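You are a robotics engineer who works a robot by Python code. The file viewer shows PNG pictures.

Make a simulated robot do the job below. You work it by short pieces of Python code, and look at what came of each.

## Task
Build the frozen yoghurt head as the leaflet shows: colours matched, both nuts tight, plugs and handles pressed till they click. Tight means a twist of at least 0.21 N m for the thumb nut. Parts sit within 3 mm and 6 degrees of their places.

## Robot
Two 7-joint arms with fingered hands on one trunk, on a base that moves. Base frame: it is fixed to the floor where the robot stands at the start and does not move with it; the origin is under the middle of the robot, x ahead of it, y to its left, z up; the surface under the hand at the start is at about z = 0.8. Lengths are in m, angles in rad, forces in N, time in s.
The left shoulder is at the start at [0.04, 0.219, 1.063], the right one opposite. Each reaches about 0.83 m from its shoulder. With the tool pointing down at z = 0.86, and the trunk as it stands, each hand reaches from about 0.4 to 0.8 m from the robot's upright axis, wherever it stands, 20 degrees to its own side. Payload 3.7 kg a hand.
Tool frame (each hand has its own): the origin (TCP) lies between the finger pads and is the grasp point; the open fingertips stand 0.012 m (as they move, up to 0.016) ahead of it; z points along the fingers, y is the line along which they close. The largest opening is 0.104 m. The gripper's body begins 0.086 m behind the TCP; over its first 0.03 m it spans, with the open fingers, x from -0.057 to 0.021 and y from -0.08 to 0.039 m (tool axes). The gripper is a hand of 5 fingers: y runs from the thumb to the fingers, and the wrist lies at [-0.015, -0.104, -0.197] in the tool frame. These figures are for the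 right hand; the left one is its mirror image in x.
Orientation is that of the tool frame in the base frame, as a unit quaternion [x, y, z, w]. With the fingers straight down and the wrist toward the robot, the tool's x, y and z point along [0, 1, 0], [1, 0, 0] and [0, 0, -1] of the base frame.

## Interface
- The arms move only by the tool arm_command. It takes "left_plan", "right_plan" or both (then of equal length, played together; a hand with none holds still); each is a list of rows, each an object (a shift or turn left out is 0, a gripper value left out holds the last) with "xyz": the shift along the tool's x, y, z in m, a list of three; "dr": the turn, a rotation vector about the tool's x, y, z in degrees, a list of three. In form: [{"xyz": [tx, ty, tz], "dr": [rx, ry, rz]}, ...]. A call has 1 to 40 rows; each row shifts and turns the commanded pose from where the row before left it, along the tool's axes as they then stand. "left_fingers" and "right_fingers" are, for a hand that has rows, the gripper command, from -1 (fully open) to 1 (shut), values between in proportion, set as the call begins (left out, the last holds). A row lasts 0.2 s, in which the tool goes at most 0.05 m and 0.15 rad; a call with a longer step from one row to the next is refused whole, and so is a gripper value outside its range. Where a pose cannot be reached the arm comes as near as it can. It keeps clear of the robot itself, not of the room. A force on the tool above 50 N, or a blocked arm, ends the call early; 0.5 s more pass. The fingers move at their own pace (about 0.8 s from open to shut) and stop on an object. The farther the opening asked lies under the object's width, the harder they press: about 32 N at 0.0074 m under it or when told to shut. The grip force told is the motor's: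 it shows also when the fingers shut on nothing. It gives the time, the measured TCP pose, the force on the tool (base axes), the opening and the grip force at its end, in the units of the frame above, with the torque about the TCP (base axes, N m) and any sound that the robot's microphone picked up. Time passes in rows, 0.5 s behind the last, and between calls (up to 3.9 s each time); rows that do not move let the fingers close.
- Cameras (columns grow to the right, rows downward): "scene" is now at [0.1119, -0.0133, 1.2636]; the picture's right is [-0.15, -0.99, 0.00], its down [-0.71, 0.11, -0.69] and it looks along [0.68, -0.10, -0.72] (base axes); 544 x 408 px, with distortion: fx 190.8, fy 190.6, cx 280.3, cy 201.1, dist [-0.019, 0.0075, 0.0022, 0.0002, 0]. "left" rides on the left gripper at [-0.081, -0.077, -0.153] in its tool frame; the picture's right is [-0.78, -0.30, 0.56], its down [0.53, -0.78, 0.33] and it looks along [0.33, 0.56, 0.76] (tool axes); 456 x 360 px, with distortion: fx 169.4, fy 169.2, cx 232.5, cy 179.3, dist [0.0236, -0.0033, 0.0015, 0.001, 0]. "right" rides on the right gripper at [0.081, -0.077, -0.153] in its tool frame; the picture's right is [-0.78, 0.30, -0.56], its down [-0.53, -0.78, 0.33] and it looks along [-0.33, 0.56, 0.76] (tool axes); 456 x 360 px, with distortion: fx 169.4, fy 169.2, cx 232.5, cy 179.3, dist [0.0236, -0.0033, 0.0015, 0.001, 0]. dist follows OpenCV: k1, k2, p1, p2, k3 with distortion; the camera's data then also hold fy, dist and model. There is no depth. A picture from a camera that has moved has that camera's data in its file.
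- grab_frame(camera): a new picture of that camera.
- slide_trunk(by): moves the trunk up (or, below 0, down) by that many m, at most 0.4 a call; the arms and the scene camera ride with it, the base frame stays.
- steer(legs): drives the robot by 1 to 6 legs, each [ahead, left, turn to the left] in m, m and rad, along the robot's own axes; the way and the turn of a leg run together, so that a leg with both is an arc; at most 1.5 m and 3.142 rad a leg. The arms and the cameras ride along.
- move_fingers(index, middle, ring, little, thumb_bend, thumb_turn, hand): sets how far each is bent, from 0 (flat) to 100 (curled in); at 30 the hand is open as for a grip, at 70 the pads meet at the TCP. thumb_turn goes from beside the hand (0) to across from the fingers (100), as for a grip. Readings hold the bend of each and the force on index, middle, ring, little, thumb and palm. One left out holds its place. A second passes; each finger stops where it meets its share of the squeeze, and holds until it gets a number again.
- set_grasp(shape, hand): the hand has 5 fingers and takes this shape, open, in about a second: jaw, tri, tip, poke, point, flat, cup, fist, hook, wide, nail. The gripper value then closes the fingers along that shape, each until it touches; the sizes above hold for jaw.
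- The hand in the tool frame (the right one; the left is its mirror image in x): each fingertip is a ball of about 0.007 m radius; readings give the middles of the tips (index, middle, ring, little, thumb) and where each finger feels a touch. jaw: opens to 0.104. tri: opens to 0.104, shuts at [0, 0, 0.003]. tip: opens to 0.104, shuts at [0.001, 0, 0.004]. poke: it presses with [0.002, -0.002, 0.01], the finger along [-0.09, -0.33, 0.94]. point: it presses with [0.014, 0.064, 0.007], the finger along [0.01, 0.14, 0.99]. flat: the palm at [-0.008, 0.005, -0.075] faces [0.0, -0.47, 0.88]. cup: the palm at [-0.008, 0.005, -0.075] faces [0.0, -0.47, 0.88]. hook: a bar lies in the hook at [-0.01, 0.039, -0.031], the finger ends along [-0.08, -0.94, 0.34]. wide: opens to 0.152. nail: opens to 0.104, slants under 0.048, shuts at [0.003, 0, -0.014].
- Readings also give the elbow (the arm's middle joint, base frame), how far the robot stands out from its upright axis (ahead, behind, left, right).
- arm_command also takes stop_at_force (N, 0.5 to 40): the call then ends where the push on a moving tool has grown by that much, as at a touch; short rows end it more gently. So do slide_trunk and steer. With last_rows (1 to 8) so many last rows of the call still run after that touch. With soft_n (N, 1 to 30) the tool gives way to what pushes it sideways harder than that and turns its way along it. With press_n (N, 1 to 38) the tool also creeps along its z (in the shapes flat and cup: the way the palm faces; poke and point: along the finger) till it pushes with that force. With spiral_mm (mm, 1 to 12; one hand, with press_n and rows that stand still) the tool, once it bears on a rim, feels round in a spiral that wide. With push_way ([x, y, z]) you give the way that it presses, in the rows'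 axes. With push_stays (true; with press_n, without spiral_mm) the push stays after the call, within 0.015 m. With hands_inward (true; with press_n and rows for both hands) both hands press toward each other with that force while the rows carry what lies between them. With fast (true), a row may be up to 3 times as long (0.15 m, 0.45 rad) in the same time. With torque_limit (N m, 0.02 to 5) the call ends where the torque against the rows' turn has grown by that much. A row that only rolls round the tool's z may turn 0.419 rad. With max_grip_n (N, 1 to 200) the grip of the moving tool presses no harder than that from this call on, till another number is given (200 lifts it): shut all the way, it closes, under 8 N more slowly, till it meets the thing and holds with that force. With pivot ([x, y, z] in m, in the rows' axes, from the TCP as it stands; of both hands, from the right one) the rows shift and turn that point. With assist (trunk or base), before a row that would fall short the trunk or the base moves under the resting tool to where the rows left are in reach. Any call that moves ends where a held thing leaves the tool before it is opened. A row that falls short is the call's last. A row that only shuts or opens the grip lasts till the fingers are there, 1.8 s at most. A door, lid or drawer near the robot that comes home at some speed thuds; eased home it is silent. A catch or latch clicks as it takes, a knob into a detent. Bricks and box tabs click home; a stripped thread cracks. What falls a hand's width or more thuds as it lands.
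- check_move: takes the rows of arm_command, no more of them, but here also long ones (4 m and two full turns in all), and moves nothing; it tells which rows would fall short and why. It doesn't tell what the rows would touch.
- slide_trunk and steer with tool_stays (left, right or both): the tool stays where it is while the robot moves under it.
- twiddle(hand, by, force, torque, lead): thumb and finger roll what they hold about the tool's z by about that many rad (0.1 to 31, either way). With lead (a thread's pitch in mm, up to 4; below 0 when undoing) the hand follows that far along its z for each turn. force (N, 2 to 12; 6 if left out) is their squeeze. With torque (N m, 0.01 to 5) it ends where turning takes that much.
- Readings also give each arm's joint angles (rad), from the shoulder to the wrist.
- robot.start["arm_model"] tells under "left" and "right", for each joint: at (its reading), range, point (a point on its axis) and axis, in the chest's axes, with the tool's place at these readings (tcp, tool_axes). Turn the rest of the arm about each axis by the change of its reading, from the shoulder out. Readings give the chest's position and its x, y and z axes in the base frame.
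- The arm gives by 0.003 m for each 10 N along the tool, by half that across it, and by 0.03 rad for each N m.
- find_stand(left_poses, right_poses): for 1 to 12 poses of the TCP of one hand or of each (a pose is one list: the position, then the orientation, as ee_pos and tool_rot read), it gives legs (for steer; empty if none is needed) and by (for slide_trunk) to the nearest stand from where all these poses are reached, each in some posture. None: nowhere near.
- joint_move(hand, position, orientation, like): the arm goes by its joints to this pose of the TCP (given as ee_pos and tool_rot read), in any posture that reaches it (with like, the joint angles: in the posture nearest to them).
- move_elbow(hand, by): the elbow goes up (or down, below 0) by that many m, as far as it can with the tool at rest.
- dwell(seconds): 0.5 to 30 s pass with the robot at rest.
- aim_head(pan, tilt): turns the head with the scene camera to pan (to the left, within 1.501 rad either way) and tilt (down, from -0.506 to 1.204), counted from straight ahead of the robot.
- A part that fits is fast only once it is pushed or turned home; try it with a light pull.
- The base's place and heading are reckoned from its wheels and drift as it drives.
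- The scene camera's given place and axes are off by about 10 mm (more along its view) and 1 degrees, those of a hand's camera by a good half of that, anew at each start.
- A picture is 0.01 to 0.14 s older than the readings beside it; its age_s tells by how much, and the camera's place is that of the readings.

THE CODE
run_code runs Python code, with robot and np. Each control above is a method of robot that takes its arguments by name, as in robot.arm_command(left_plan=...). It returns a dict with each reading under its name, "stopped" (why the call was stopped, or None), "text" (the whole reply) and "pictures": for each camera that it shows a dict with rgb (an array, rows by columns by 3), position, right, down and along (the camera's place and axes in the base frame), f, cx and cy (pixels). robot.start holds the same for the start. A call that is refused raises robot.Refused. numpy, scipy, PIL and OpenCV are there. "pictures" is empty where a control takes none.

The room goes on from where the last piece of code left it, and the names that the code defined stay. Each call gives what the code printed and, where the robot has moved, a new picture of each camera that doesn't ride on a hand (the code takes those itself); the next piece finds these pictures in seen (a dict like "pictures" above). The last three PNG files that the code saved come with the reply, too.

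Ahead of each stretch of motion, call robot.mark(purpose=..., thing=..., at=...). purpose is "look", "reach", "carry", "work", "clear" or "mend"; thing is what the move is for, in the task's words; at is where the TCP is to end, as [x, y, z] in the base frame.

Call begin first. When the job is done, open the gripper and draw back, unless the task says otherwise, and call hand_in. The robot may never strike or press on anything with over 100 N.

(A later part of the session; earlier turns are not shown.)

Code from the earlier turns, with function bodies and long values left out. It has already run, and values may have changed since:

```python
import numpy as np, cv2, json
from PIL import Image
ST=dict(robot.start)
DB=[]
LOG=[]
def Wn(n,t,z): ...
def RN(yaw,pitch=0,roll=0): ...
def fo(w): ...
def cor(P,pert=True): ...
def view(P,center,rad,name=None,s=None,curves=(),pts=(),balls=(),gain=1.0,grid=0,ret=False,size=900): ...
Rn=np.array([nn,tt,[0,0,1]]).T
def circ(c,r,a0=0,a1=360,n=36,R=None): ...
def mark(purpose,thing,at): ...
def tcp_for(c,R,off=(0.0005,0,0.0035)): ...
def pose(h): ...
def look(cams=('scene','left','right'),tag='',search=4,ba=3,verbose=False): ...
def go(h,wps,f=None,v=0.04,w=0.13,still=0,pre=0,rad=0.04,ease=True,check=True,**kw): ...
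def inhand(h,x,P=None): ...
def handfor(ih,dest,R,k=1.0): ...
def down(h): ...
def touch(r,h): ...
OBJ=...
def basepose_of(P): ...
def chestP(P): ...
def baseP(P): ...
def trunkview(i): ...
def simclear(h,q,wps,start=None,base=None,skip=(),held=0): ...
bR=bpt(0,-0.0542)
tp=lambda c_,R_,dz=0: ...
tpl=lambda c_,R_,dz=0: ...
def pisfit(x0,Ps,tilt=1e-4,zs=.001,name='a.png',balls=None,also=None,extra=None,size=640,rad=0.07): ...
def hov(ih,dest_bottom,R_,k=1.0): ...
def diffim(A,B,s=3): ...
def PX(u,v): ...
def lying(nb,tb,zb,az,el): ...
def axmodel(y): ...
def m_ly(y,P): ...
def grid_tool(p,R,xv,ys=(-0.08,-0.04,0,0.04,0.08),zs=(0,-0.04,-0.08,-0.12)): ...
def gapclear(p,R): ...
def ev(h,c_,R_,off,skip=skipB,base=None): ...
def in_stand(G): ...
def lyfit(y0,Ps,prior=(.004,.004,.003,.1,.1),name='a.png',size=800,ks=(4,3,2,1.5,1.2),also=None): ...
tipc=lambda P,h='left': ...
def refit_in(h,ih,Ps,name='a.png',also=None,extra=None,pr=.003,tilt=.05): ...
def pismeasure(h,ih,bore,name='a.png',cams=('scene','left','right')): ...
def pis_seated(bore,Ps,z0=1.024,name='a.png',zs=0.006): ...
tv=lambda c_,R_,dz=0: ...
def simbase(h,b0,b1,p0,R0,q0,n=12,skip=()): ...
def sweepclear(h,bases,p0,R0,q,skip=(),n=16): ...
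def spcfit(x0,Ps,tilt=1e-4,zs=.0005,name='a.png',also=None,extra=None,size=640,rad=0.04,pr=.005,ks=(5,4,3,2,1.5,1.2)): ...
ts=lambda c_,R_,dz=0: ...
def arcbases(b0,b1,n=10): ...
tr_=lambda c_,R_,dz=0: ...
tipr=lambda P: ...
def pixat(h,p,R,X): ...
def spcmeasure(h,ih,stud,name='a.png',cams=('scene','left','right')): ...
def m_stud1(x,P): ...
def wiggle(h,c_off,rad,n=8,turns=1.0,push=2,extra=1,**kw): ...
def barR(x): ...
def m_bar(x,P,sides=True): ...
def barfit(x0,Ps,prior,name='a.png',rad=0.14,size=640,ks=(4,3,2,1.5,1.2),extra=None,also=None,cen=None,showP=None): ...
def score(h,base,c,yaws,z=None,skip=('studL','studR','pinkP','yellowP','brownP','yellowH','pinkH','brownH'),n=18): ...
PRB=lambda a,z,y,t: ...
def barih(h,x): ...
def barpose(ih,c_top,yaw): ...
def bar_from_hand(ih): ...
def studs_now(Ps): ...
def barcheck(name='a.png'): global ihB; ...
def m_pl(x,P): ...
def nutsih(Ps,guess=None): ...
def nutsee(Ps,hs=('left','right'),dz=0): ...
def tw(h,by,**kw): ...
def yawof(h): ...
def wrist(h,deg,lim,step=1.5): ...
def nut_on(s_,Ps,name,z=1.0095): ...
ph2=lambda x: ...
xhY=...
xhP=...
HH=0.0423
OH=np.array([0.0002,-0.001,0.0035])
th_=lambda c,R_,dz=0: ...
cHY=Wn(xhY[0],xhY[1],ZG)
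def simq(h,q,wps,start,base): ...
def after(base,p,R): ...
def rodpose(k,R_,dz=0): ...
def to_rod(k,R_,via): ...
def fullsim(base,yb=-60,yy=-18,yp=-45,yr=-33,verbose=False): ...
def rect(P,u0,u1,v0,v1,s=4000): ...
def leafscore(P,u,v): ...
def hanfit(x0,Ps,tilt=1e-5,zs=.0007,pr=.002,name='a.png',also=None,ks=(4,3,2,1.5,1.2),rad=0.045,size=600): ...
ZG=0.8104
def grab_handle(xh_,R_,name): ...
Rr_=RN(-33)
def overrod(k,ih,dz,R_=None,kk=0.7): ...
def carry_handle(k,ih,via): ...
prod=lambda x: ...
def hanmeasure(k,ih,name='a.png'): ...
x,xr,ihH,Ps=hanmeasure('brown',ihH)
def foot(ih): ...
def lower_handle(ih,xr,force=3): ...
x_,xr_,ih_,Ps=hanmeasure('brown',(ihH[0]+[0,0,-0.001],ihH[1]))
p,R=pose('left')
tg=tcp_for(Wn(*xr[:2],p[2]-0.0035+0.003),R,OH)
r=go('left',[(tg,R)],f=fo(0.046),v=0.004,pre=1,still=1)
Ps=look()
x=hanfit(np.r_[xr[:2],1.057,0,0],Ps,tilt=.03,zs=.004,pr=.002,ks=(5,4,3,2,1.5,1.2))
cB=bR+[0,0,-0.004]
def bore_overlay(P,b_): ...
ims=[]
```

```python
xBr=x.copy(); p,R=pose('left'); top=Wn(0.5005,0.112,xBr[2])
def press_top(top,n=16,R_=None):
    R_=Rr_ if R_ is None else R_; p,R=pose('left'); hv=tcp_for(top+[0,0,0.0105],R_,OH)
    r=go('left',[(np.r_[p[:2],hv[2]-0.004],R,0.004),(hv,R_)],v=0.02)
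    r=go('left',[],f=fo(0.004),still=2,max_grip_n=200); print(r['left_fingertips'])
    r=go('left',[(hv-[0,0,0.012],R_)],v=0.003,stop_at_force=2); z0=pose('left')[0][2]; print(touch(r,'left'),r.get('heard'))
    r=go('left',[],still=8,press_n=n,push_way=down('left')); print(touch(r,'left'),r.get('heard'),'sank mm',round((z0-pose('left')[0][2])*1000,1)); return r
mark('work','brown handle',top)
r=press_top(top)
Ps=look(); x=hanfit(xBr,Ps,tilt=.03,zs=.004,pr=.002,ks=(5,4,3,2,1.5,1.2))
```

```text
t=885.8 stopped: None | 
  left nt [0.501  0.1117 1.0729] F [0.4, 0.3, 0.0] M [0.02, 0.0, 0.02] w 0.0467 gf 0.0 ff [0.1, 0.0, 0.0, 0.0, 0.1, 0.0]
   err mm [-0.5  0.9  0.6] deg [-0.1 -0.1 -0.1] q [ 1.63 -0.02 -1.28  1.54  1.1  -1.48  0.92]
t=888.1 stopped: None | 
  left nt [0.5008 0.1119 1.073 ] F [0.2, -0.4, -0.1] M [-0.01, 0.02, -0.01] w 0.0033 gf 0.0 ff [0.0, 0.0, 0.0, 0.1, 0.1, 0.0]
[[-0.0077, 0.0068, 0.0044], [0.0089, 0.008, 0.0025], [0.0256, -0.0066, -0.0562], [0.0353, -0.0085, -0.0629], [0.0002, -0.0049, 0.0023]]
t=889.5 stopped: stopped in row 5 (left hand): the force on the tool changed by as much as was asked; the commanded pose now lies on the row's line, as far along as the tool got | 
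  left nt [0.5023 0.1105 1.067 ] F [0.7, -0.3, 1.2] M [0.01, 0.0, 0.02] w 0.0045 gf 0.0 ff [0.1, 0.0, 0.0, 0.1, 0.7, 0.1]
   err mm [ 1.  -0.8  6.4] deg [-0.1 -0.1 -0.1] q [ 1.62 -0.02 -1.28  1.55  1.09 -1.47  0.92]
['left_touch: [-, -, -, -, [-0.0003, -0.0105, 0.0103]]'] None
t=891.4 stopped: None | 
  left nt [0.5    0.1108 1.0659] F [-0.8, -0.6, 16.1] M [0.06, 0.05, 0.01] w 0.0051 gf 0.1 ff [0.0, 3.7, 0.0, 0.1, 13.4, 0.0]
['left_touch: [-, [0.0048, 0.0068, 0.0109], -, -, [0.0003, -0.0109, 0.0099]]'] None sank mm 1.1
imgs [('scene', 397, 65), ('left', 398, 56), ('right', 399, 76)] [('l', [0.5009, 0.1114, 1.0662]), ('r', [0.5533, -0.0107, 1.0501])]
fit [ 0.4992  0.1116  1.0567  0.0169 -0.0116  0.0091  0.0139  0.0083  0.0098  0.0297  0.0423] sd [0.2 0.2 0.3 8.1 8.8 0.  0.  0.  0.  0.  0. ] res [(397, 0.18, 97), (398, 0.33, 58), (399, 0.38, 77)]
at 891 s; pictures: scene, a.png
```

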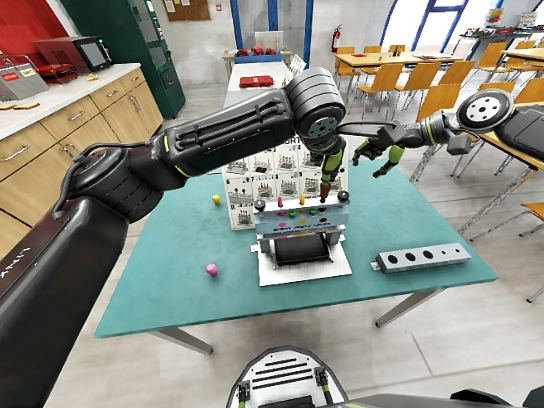

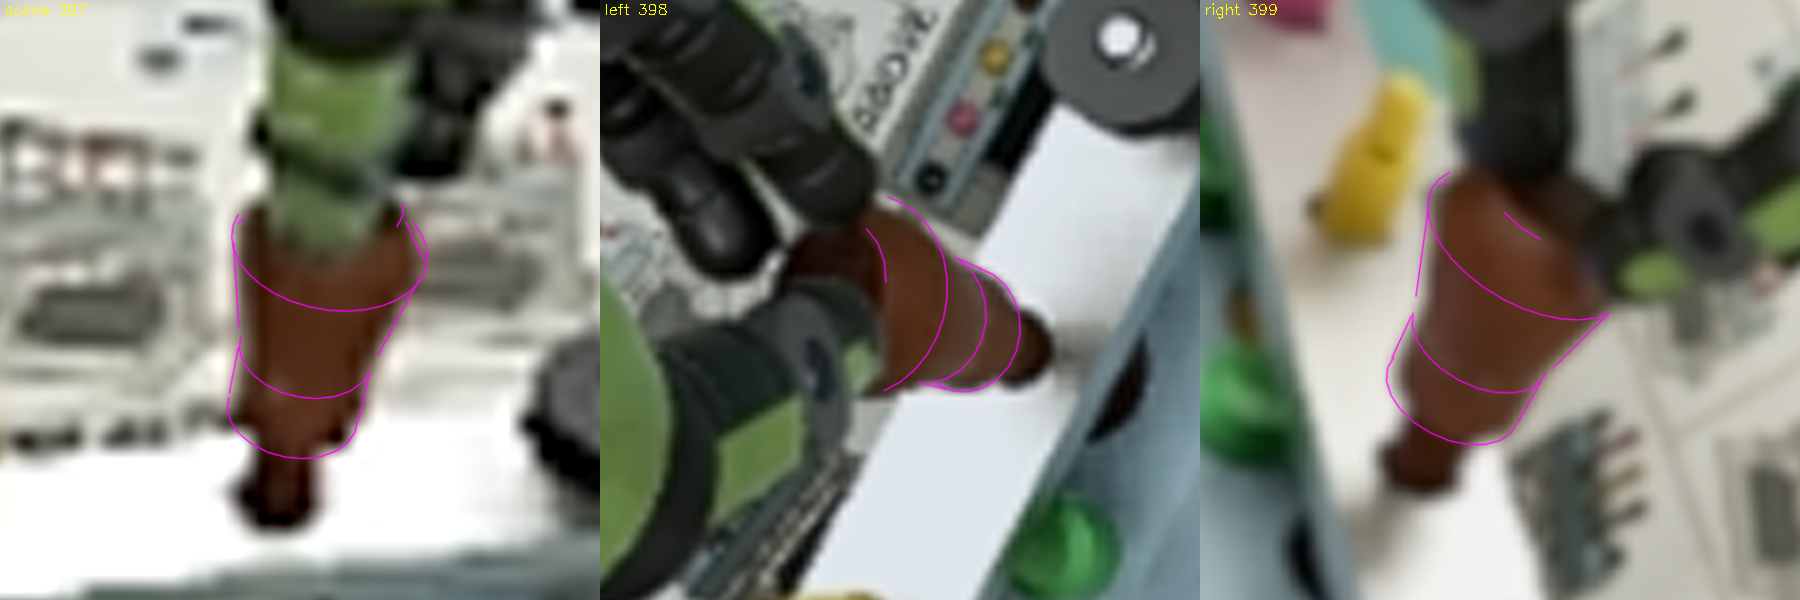

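```python
OBJ['brownP']=(0.5005,0.112,0.014,1.058); OBJ.pop('brownH',None)
p,R=pose('left'); Ry_=RN(-20); ql=np.array(ST['left_joint angles'])
w3=[(p+[0,0,0.022],R,0.012),(Wn(0.52,0.33,1.08),RN(-26),0.06),(Wn(0.64,0.475,0.97),Ry_,0.06),(th_(cHY,Ry_,0.075)[0]+Rn@np.array([0,0.004,0]),Ry_,0.02),th_(cHY,Ry_,0.045)]
simclear('left',ql,w3+[th_(cHY,Ry_)],skip=('yellowH','brownP'))
mark('reach','yellow handle',cHY)
r=go('left',w3,f=fo(0.046),v=0.036,pre=0)
Ps=look(('scene','left')); xhY=hanfit(xhY,Ps,also=tipc); print(inhand('left',xhY))
```

```text
j2max 0.73 err 0.000 marg j2 0.37 hand leaf 0.025 arm leaf 0.078 end [1.18, 0.4, -1.24, 0.85, 1.17, -0.81, 0.03]
t=895.5 stopped: None | 
  left nt [0.719  0.4604 0.8506] F [0.4, 0.9, 0.7] M [-0.03, -0.03, -0.02] w 0.0442 gf 0.0 ff [0.0, 0.0, 0.0, 0.0, 0.0, 0.0]
   err mm [ 0.8  2.6 -8.7] deg [ 0.8 -0.  -0. ] q [ 1.23  0.45 -1.23  0.96  1.15 -0.9   0.09]
imgs [('scene', 400, 108), ('left', 401, 4)] [('l', [0.7192, 0.4604, 0.8517])]
fit [ 0.7174  0.4585  0.8427 -0.      0.      0.0091  0.0139  0.0083  0.0098  0.0297  0.0423] sd [0.3 0.2 0.5 0.  0.  0.  0.  0.  0.  0.  0. ] res [(400, 0.14, 112), (401, 0.22, 97)]
(array([-0.0024, -0.001 ,  0.009 ]), array([ 0.0098, -0.007 , -0.9999]))
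at 896 s; pictures: scene, a.png
```

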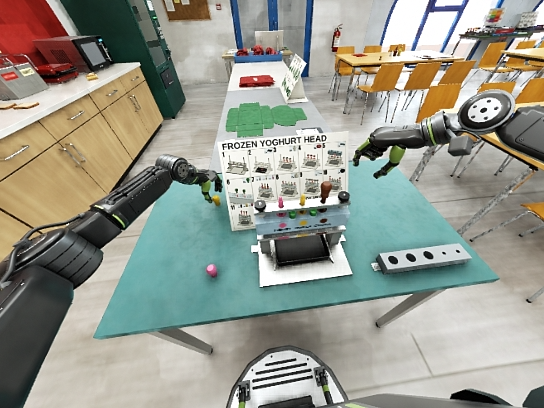

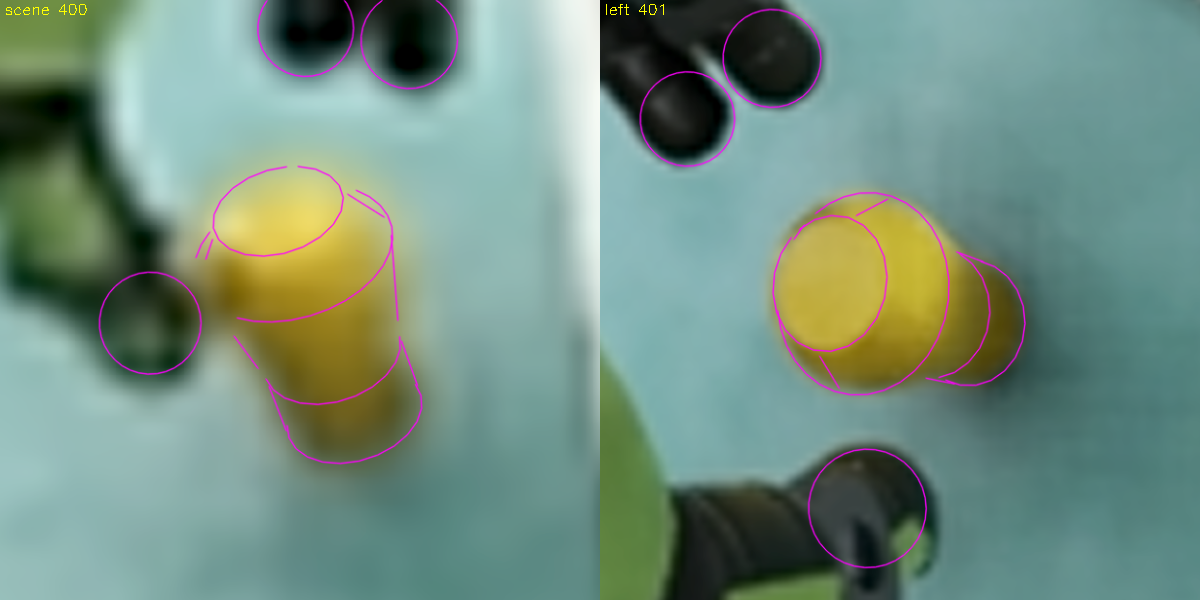

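```python
OH=np.array([0.0003,-0.001,0.0035])
r=grab_handle(xhY,Ry_,'yellow')
Ps=look(('scene','left')); x=hanfit(xhY,Ps,tilt=.04,zs=.001,pr=.0015,also=tipc); ihH=inhand('left',x); print(ihH)
```

```text
t=896.8 stopped: None | 
  left nt [0.717  0.4574 0.8138] F [-0.1, 0.2, -1.0] M [-0.01, -0.02, 0.05] w 0.0442 gf 0.1 ff [0.0, 0.1, 0.1, 0.0, 0.1, 0.1]
   err mm [-2.5 -1.1 -0.1] deg [-0.   0.4 -0. ] q [ 1.16  0.43 -1.23  0.9   1.15 -0.83  0.06]
t=899.4 stopped: None | 
  left nt [0.7165 0.4574 0.8133] F [0.0, 0.3, 0.5] M [0.0, 0.01, 0.01] w 0.01 gf 16.2 ff [7.6, 9.7, 0.1, 0.0, 14.8, 0.0]
['left_touch: [[-0.0043, 0.0076, 0.0045], [0.0074, 0.0102, 0.0043], -, -, [-0.0006, -0.0087, 0.0033]]'] [[-0.009, 0.0098, 0.0038], [0.0085, 0.0137, 0.0036], [0.0248, -0.006, -0.0639], [0.0357, -0.0067, -0.0695], [-0.0012, -0.0135, 0.0027]]
imgs [('scene', 402, 108), ('left', 403, 0)] [('l', [0.7157, 0.4573, 0.8128])]
fit [0.7172 0.4573 0.8425 0.0007 0.0463 0.0091 0.0139 0.0083 0.0098 0.0297 0.0423] sd [ 0.5  0.3  0.6 13.1 16.3  0.   0.   0.   0.   0.   0. ] res [(402, 0.22, 61), (403, 0.27, 86)]
(array([ 0.0004,  0.0012, -0.0297]), array([ 0.0113,  0.0385, -0.9992]))
at 899 s; pictures: scene, a.png
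```

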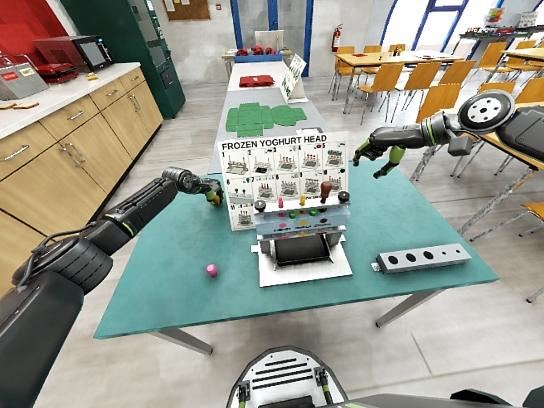

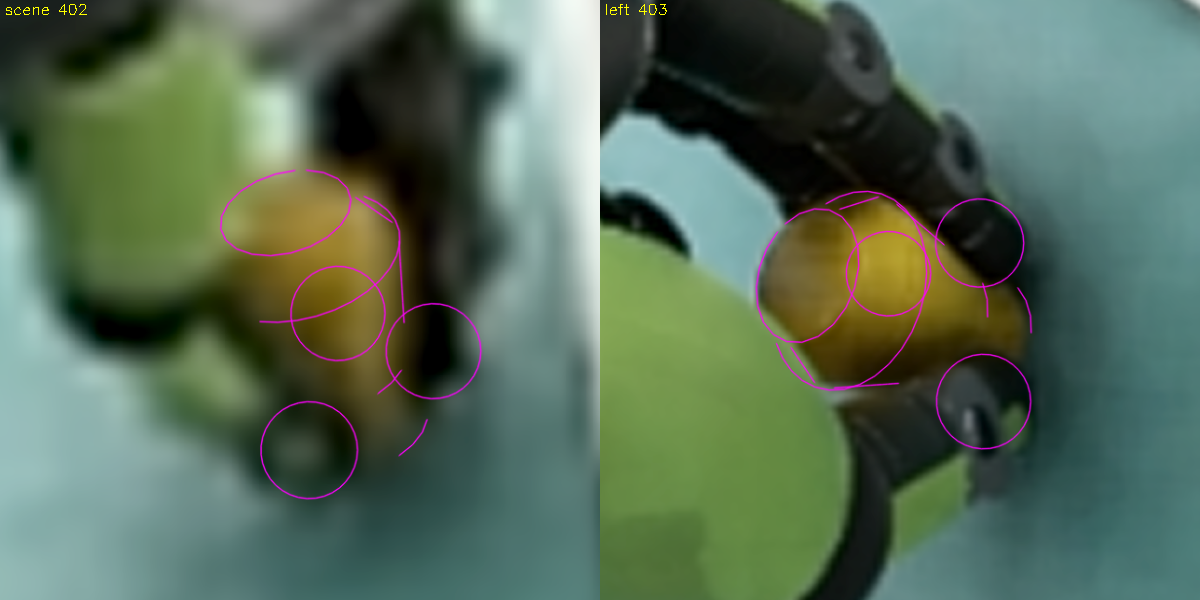

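```python
Rr_=RN(-28); ihH=(np.array([0.0005,0.0008,-0.0295]),np.array([0,0.01,-1.]))
r=carry_handle('yellow',ihH,[(Wn(0.63,0.465,0.98),Ry_,0.06),(Wn(0.52,0.33,1.085),Rr_,0.05)])
x,xr,ihH,Ps=hanmeasure('yellow',ihH)
```

```text
j2max 0.73 err 0.000 marg j6 0.47 hand table 0.024 arm leaf 0.078 end [1.55, 0.12, -1.29, 1.72, 1.03, -1.51, 1.01]
t=903.6 stopped: None | 
  left nt [0.4998 0.1667 1.0453] F [-0.3, 0.4, 0.2] M [-0.01, -0.03, 0.01] w 0.0099 gf 15.8 ff [7.6, 9.4, 0.1, 0.0, 14.2, 0.0]
   err mm [0.8 0.4 1. ] deg [-0.4  0.  -0.3] q [ 1.56  0.14 -1.29  1.75  1.04 -1.5   1.02]
['left_touch: [[-0.0046, 0.007, 0.0041], [0.0066, 0.0101, 0.0041], -, -, [-0.0004, -0.0081, 0.0023]]']
imgs [('scene', 404, 51), ('left', 405, 51), ('right', 406, 100)] [('l', [0.4996, 0.1671, 1.0464]), ('r', [0.5539, -0.0109, 1.0497])]
fit [ 0.5019  0.168   1.0757 -0.0328  0.0039  0.0091  0.0139  0.0083  0.0098  0.0297  0.0423] sd [ 0.2  0.2  0.2 11.3 12.8  0.   0.   0.   0.   0.   0. ] res [(404, 0.14, 30), (405, 0.28, 79), (406, 0.36, 72)]
fit [0.4996 0.1666 1.025  0.0014 0.002  0.004  0.0105 0.0055 0.027 ] sd [0.2 0.2 0.4 7.5 7.4 0.  0.  0.  0. ] res [(404, 0.26, 47), (405, 0.19, 39), (406, 0.4, 70)]
foot - rod top mm [ 2.2 -0.1  8.4] tilt [-0.0328  0.0039] ih (array([ 0.0018,  0.0019, -0.0292]), array([ 0.0265, -0.003 , -0.9996]))
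at 904 s; pictures: scene, a.png
```

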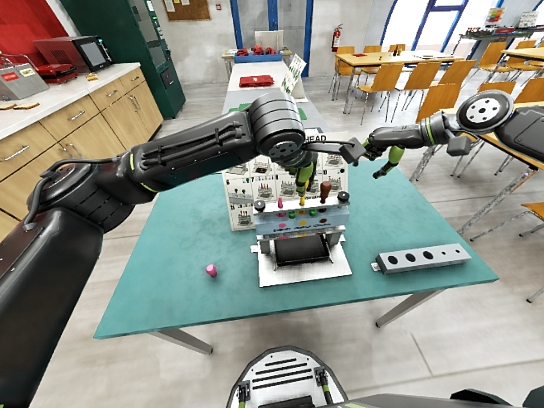

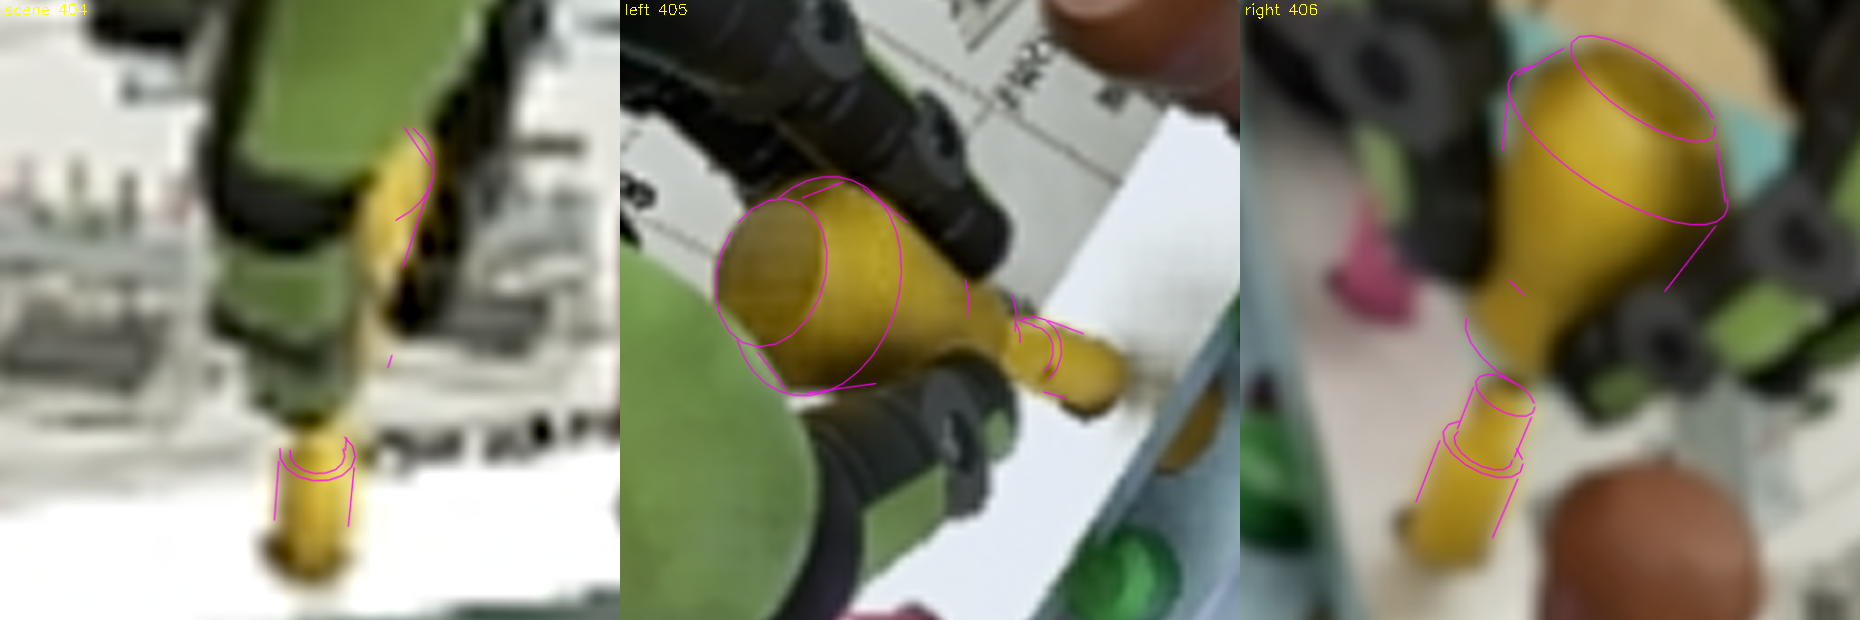

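```python
r=lower_handle(ihH,xr)
mark('work','yellow handle',pose('left')[0]-[0,0,0.003])
r=go('left',[],still=6,press_n=11,push_way=down('left')); print(touch(r,'left'),r.get('heard'),'foot - rod top mm',np.round((foot(ihH)-xr[:3])*1000,1))
x_,xr_,ih_,Ps=hanmeasure('yellow',(ihH[0]+[0,0,-0.001],ihH[1])); print('top z',x_[2])
```

```text
t=905.4 stopped: stopped in row 6 (left hand): the force on the tool changed by as much as was asked; the commanded pose now lies on the row's line, as far along as the tool got | 
  left nt [0.4978 0.1667 1.0405] F [-0.4, 0.9, 1.8] M [0.01, -0.01, -0.03] w 0.01 gf 15.9 ff [9.3, 12.1, 0.0, 0.0, 15.1, 0.0]
   err mm [ 0.4 -0.5 14.9] deg [-0.2 -0.1 -0.1] q [ 1.54  0.15 -1.3   1.76  1.02 -1.5   1.03]
['left_touch: [[-0.0054, 0.0066, 0.0046], [0.0065, 0.0103, 0.0037], -, -, [-0.0002, -0.0092, 0.0032]]'] None foot - rod top mm [ 0.4 -0.5  2.4]
t=906.8 stopped: None | 
  left nt [0.4982 0.1672 1.0386] F [-0.7, 0.6, 11.4] M [0.0, -0.01, 0.0] w 0.0101 gf 16.1 ff [9.9, 13.2, 0.1, 0.0, 16.6, 0.1]
['left_touch: [[-0.0047, 0.0061, 0.0033], [0.0059, 0.0092, 0.0037], -, -, [0.0002, -0.0084, 0.0031]]'] None foot - rod top mm [ 0.9 -0.   0.5]
imgs [('scene', 407, 39), ('left', 408, 51), ('right', 409, 101)] [('l', [0.4973, 0.1671, 1.0383]), ('r', [0.5535, -0.0111, 1.0501])]
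fit [ 0.4985  0.17    1.0678 -0.0632 -0.0256  0.0091  0.0139  0.0083  0.0098  0.0297  0.0423] sd [ 0.2  0.2  0.3 13.4 11.5  0.   0.   0.   0.   0.   0. ] res [(407, 0.19, 28), (408, 0.31, 75), (409, 0.56, 73)]
fit [ 0.5001  0.1666  1.0251 -0.0012  0.0008  0.004   0.0105  0.0055  0.027 ] sd [0.2 0.3 0.4 7.8 7.7 0.  0.  0.  0. ] res [(407, 0.21, 11), (408, 0.19, 20), (409, 0.34, 49)]
foot - rod top mm [-0.5  0.8  0.5] tilt [-0.0632 -0.0256] ih (array([ 0.003 ,  0.0002, -0.0295]), array([ 0.0373, -0.0344, -0.9987]))
top z 1.0677700642888528
at 907 s; pictures: scene, a.png
```

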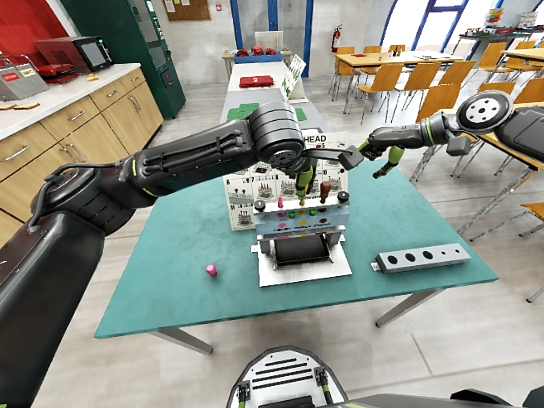

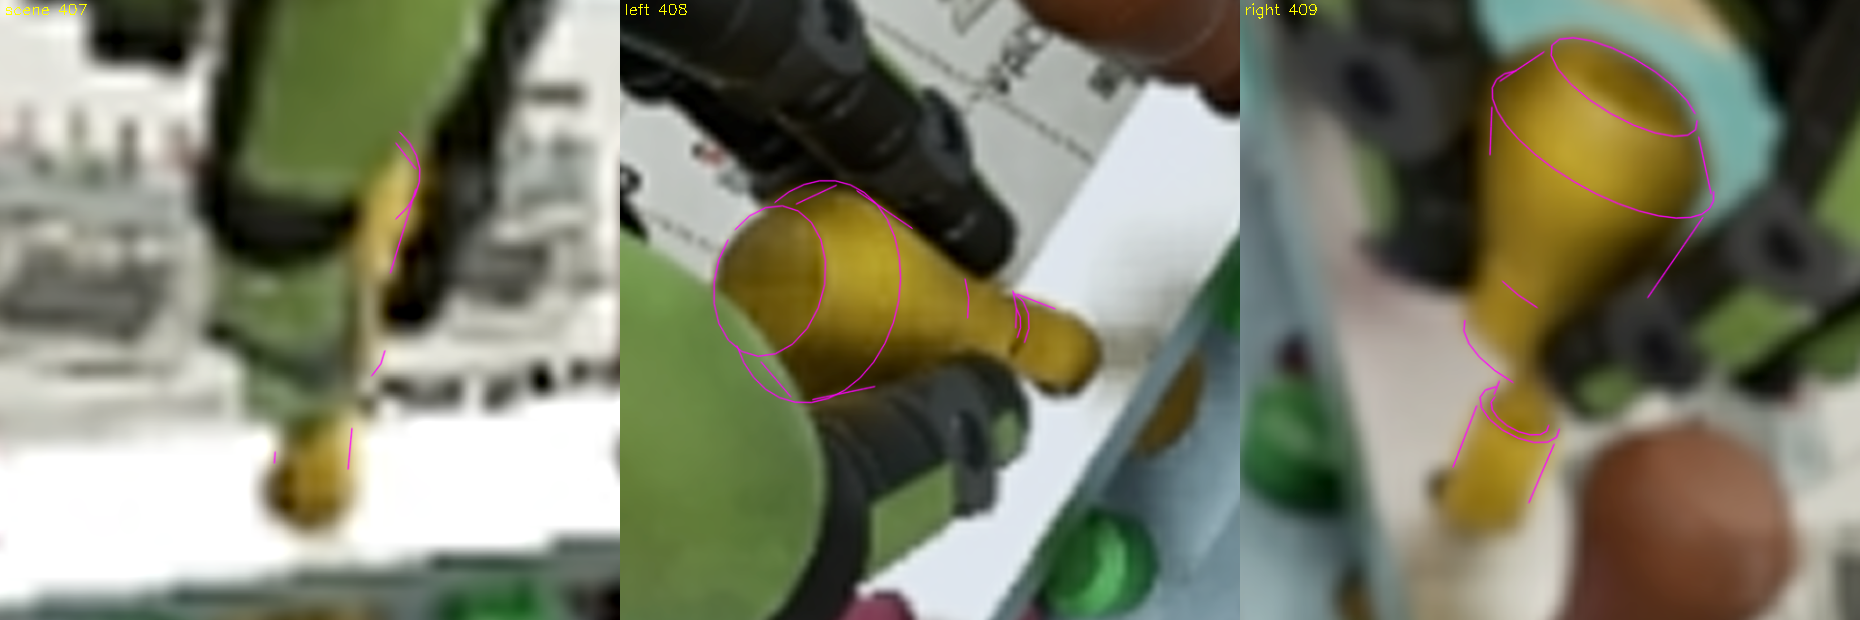

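```python
mark('mend','yellow handle',pose('left')[0]-[0,0,0.008])
p,R=pose('left')
r=go('left',[(p+[0,0,0.006],R,0.001),(p+Rn@np.array([0.0007,-0.0008,0.0085]),R)],v=0.004); print(touch(r,'left'))
x,xr,ihH2,Ps=hanmeasure('yellow',ih_)
```

```text
t=908.0 stopped: None | 
  left nt [0.4979 0.1669 1.041 ] F [-0.9, -0.1, 0.3] M [0.03, 0.01, 0.0] w 0.0101 gf 16.3 ff [8.7, 9.8, 0.0, 0.0, 13.8, 0.0]
   err mm [-0.1  0.6 -5.8] deg [ 0.3  0.2 -0. ] q [ 1.55  0.14 -1.3   1.76  1.03 -1.5   1.03]
['left_touch: [[-0.0048, 0.007, 0.004], [0.0073, 0.0099, 0.0031], -, -, [0.0008, -0.0095, 0.0033]]']
imgs [('scene', 410, 41), ('left', 411, 50), ('right', 412, 102)] [('l', [0.497, 0.1674, 1.0406]), ('r', [0.5538, -0.0111, 1.0501])]
fit [ 0.4981  0.1692  1.0694 -0.0495 -0.0401  0.0091  0.0139  0.0083  0.0098  0.0297  0.0423] sd [ 0.2  0.2  0.2 11.5 12.5  0.   0.   0.   0.   0.   0. ] res [(410, 0.14, 30), (411, 0.3, 79), (412, 0.39, 76)]
fit [0.4998 0.1668 1.025  0.0006 0.0016 0.004  0.0105 0.0055 0.027 ] sd [0.2 0.2 0.4 7.7 7.7 0.  0.  0.  0. ] res [(410, 0.11, 16), (411, 0.08, 21), (412, 0.31, 54)]
foot - rod top mm [-0.   0.3  2.2] tilt [-0.0495 -0.0401] ih (array([ 0.0019,  0.0004, -0.0288]), array([ 0.0199, -0.0491, -0.9986]))
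at 908 s; pictures: scene, a.png
```

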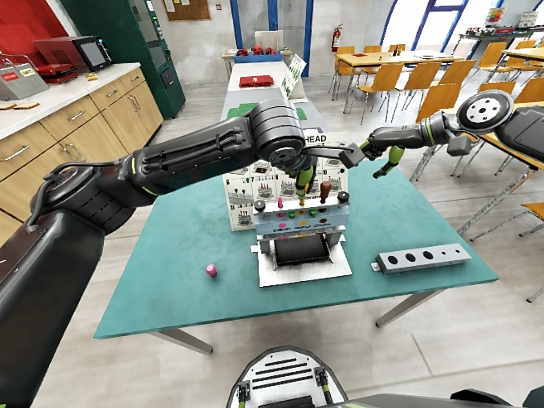

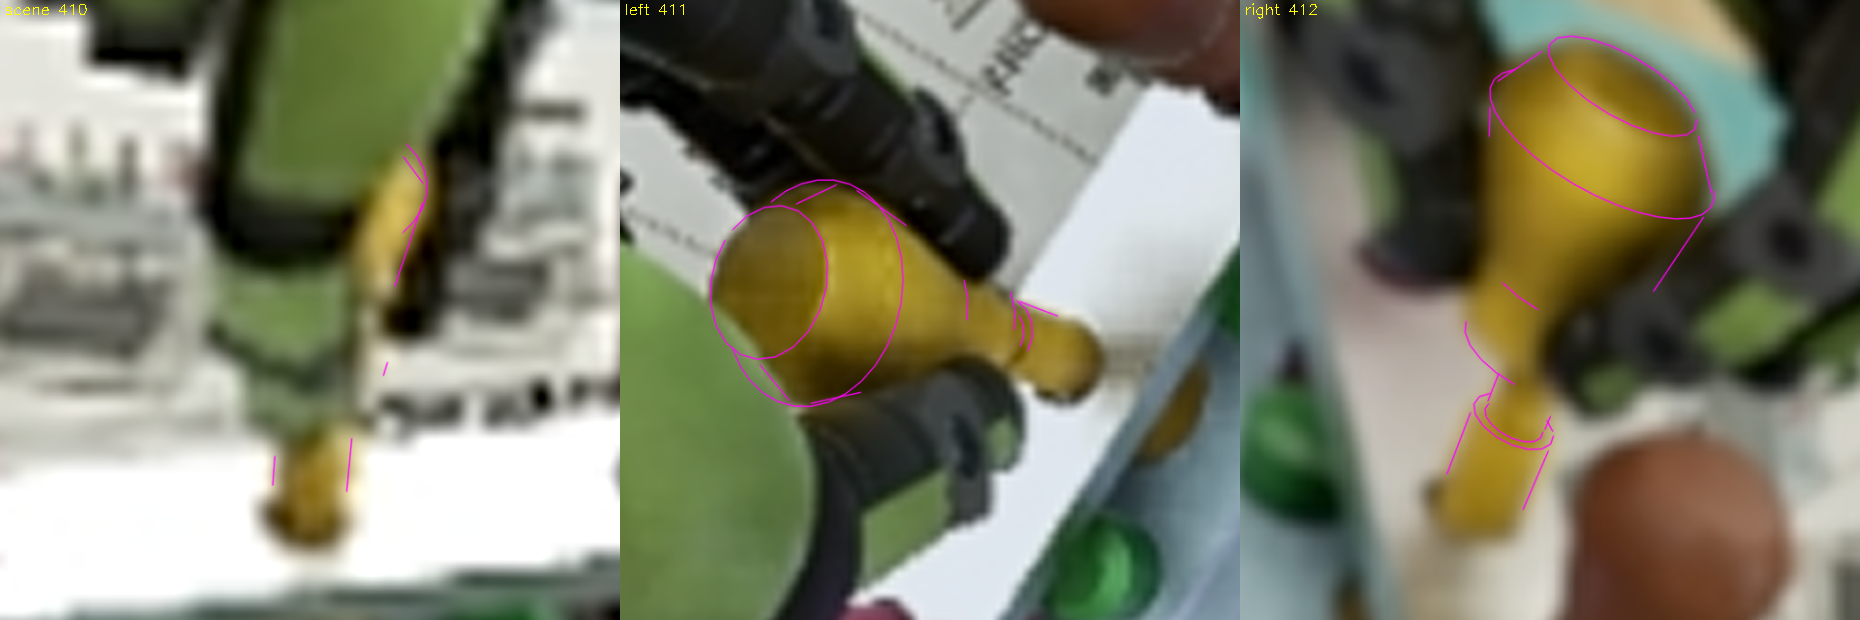

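```python
ihH=ihH2; R=pose('left')[1]
def footpose(ih,dest,R,k):
    Rr=handfor(ih,np.zeros(3),R,k)[1]; return np.array(dest)-Rr@(ih[0]-ih[1]*HH),Rr
a1=footpose(ihH,Wn(xr[0]+0.0004,xr[1]-0.0004,xr[2]+0.0028),R,0.7)
r=go('left',[a1+(0.0002,),(a1[0]-[0,0,0.0145],a1[1])],v=0.002,w=0.025,stop_at_force=2.5); print(touch(r,'left'),r.get('heard'),'foot - rod top mm',np.round((foot(ihH)-xr[:3])*1000,1))
```

```text
t=909.7 stopped: stopped in row 6 (left hand): the force on the tool changed by as much as was asked; the commanded pose now lies on the row's line, as far along as the tool got | 
  left nt [0.4985 0.1662 1.0396] F [-0.5, 0.2, 1.1] M [0.0, -0.01, -0.01] w 0.0101 gf 16.1 ff [8.6, 9.7, 0.0, 0.0, 13.9, 0.1]
   err mm [ 0.7 -0.1 12.8] deg [0.1 0.1 0.5] q [ 1.56  0.11 -1.3   1.71  1.06 -1.53  1.01]
['left_touch: [[-0.0053, 0.0066, 0.0039], [0.0069, 0.0107, 0.0032], -, -, [0.0, -0.0085, 0.0029]]'] None foot - rod top mm [ 1.1 -0.4  1.1]
at 910 s; pictures: scene
```

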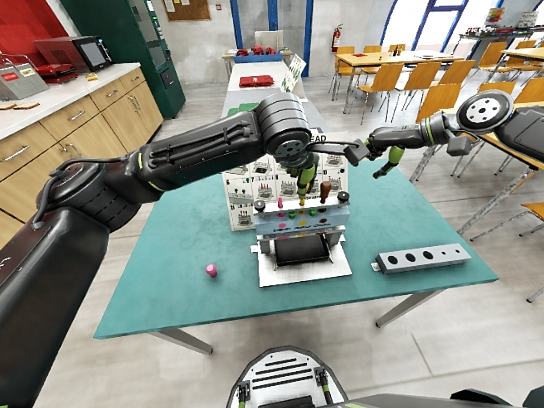

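```python
r=go('left',[],still=4,press_n=10,spiral_mm=3,push_way=down('left')); print(touch(r,'left'),r.get('heard'),'foot - rod top mm',np.round((foot(ihH)-xr[:3])*1000,1))
x_,xr_,ih_,Ps=hanmeasure('yellow',ihH); print('top z',x_[2])
```

```text
t=913.2 stopped: stopped in row 4 (left hand): it sank and bears again, or is held from two sides; the commanded pose is now the measured one | the left tool went since the first touch: [0.0007, -0.001, -0.0119] / heard: snap
  left nt [0.4987 0.1657 1.0274] F [0.7, 0.0, 2.7] M [-0.03, -0.01, -0.02] w 0.01 gf 15.9 ff [8.8, 11.0, 0.0, 0.0, 15.0, 0.0]
['left_touch: [[-0.005, 0.007, 0.0043], [0.0063, 0.0108, 0.0034], -, -, [0.001, -0.0089, 0.003]]'] snap foot - rod top mm [  1.6  -1.1 -11. ]
imgs [('scene', 413, 40), ('left', 414, 50), ('right', 415, 97)] [('l', [0.4983, 0.1651, 1.0274]), ('r', [0.5543, -0.0111, 1.0497])]
fit [ 0.4997  0.1665  1.0577 -0.0092 -0.0348  0.0091  0.0139  0.0083  0.0098  0.0297  0.0423] sd [ 0.2  0.2  0.3 13.8 11.7  0.   0.   0.   0.   0.   0. ] res [(413, 0.13, 22), (414, 0.3, 78), (415, 0.29, 77)]
fit [0.5002 0.167  1.025  0.0003 0.0002 0.004  0.0105 0.0055 0.027 ] sd [0.4 0.6 1.  7.9 7.9 0.  0.  0.  0. ] res [(413, None, 0), (414, 0.04, 2), (415, 0.11, 11)]
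foot - rod top mm [ 0.9 -0.9 -9.6] tilt [-0.0092 -0.0348] ih (array([ 0.0022,  0.0002, -0.0303]), array([ 0.005 , -0.0479, -0.9988]))
top z 1.057713981990577
at 913 s; pictures: scene, a.png
```

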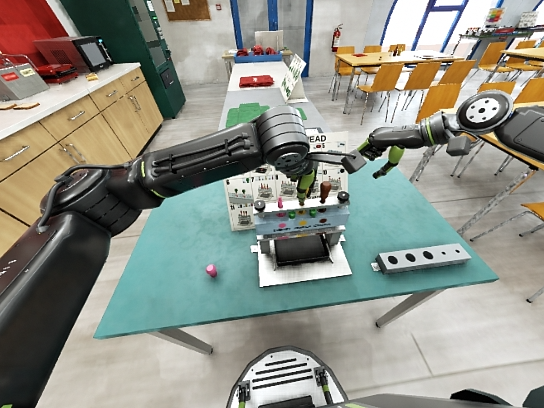

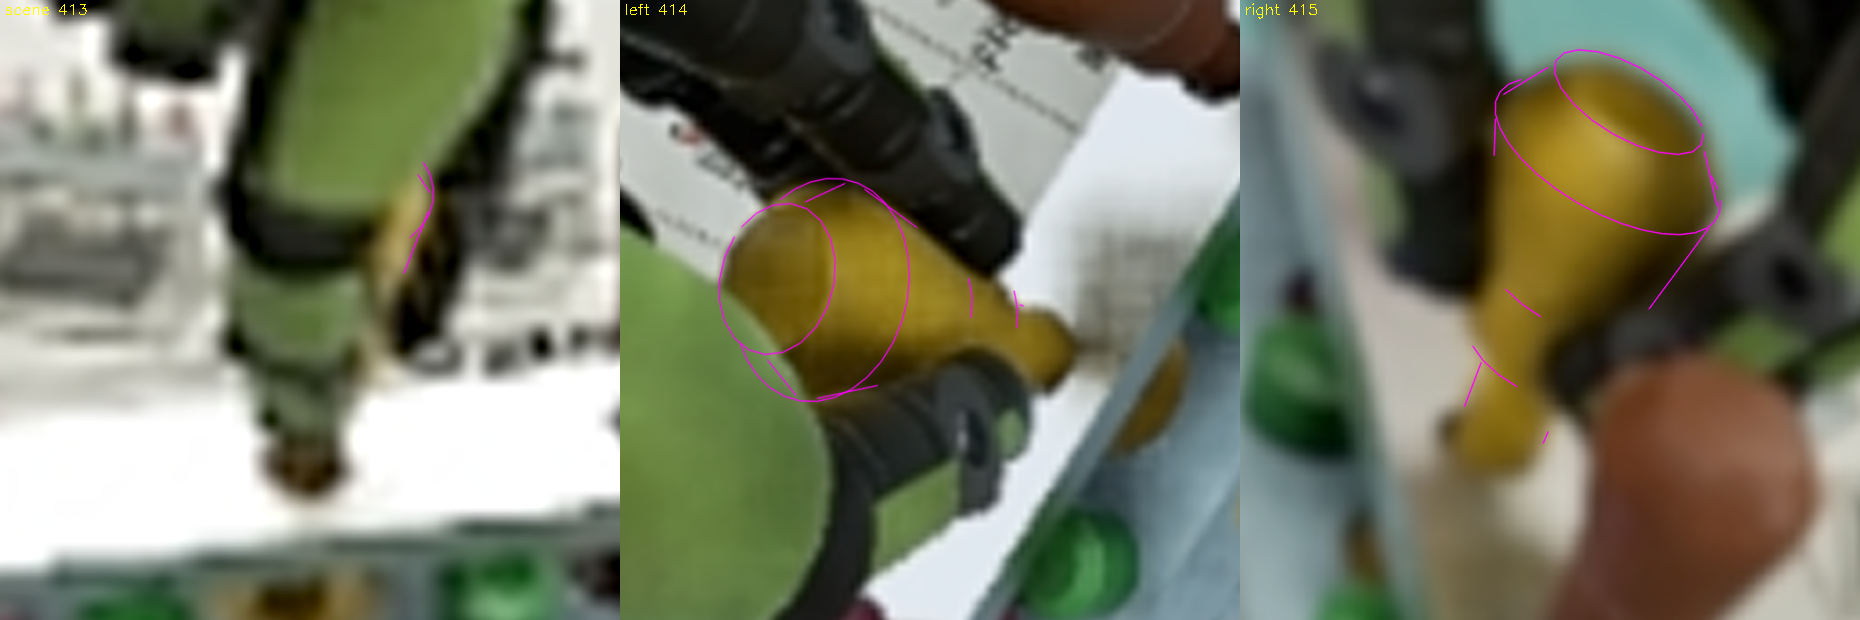

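```python
mark('clear','yellow handle',pose('left')[0]+[0,0,0.06])
r=go('left',[],f=fo(0.046),still=2); print(touch(r,'left'))
Ps=look(); xY=hanfit(np.r_[0.5,0.1665,1.057,0,0],Ps,tilt=.03,zs=.004,pr=.002,ks=(5,4,3,2,1.5,1.2),name='b.png'); print(inhand('left',xY))
OBJ['yellowP']=(0.5,0.1667,0.014,1.058); OBJ.pop('yellowH',None)
p,R=pose('left'); Rp_=RN(-45); ql=np.array(ST['left_joint angles']); cHP=Wn(xhP[0],xhP[1],ZG)
w5=[(p+[0,0,0.062],R,0.012),(Wn(0.49,0.37,1.06),RN(-40),0.06),(Wn(0.45,0.43,0.93),Rp_,0.04),th_(cHP,Rp_,0.07)+(0.015,),th_(cHP,Rp_,0.045)]
simclear('left',ql,w5+[th_(cHP,Rp_)],skip=('pinkH','yellowP'))
mark('reach','pink handle',cHP)
r=go('left',w5,v=0.032)
Ps=look(('scene','left')); xhP=hanfit(xhP,Ps,also=tipc); print(inhand('left',xhP))
```

```text
t=915.0 stopped: None | 
  left nt [0.4978 0.1653 1.0266] F [0.0, 0.3, 0.2] M [0.0, 0.0, 0.01] w 0.0466 gf 0.1 ff [0.1, 0.0, 0.0, 0.0, 0.0, 0.0]
[]
imgs [('scene', 416, 37), ('left', 417, 47), ('right', 418, 95)] [('l', [0.4976, 0.1652, 1.0262]), ('r', [0.554, -0.0111, 1.0499])]
fit [ 0.499   0.1674  1.057  -0.0054 -0.0061  0.0091  0.0139  0.0083  0.0098  0.0297  0.0423] sd [0.2 0.2 0.2 7.1 7.6 0.  0.  0.  0.  0.  0. ] res [(416, 0.32, 38), (417, 0.26, 115), (418, 0.31, 111)]
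(array([ 0.003 , -0.0003, -0.0307]), array([ 0.0151, -0.0223, -0.9996]))
  j2max 1.11 err 0.000 marg j4 0.29 hand brownP 0.021 arm studL 0.158 end [0.84, 1.07, -1.27, 2.14, 0.92, -0.83, 0.29]
t=919.3 stopped: None | 
  left nt [0.4254 0.4337 0.8587] F [0.7, 0.0, 0.6] M [-0.01, 0.0, 0.0] w 0.0466 gf 0.1 ff [0.1, 0.0, 0.0, 0.1, 0.0, 0.0]
   err mm [-2.1  1.2 -0.4] deg [0.2 0.4 0.5] q [ 0.91  1.11 -1.21  2.22  1.02 -0.92  0.31]
imgs [('scene', 419, 100), ('left', 420, 43)] [('l', [0.4251, 0.4344, 0.8595])]
fit [ 0.4267  0.4343  0.842  -0.     -0.      0.0091  0.0139  0.0083  0.0098  0.0297  0.0423] sd [0.3 0.1 0.5 0.  0.  0.  0.  0.  0.  0.  0. ] res [(419, 0.17, 106), (420, 0.26, 99)]
(array([0.0011, 0.0013, 0.0175]), array([-0.0029, -0.0039, -1.    ]))
at 919 s; pictures: scene, b.png, a.png
```

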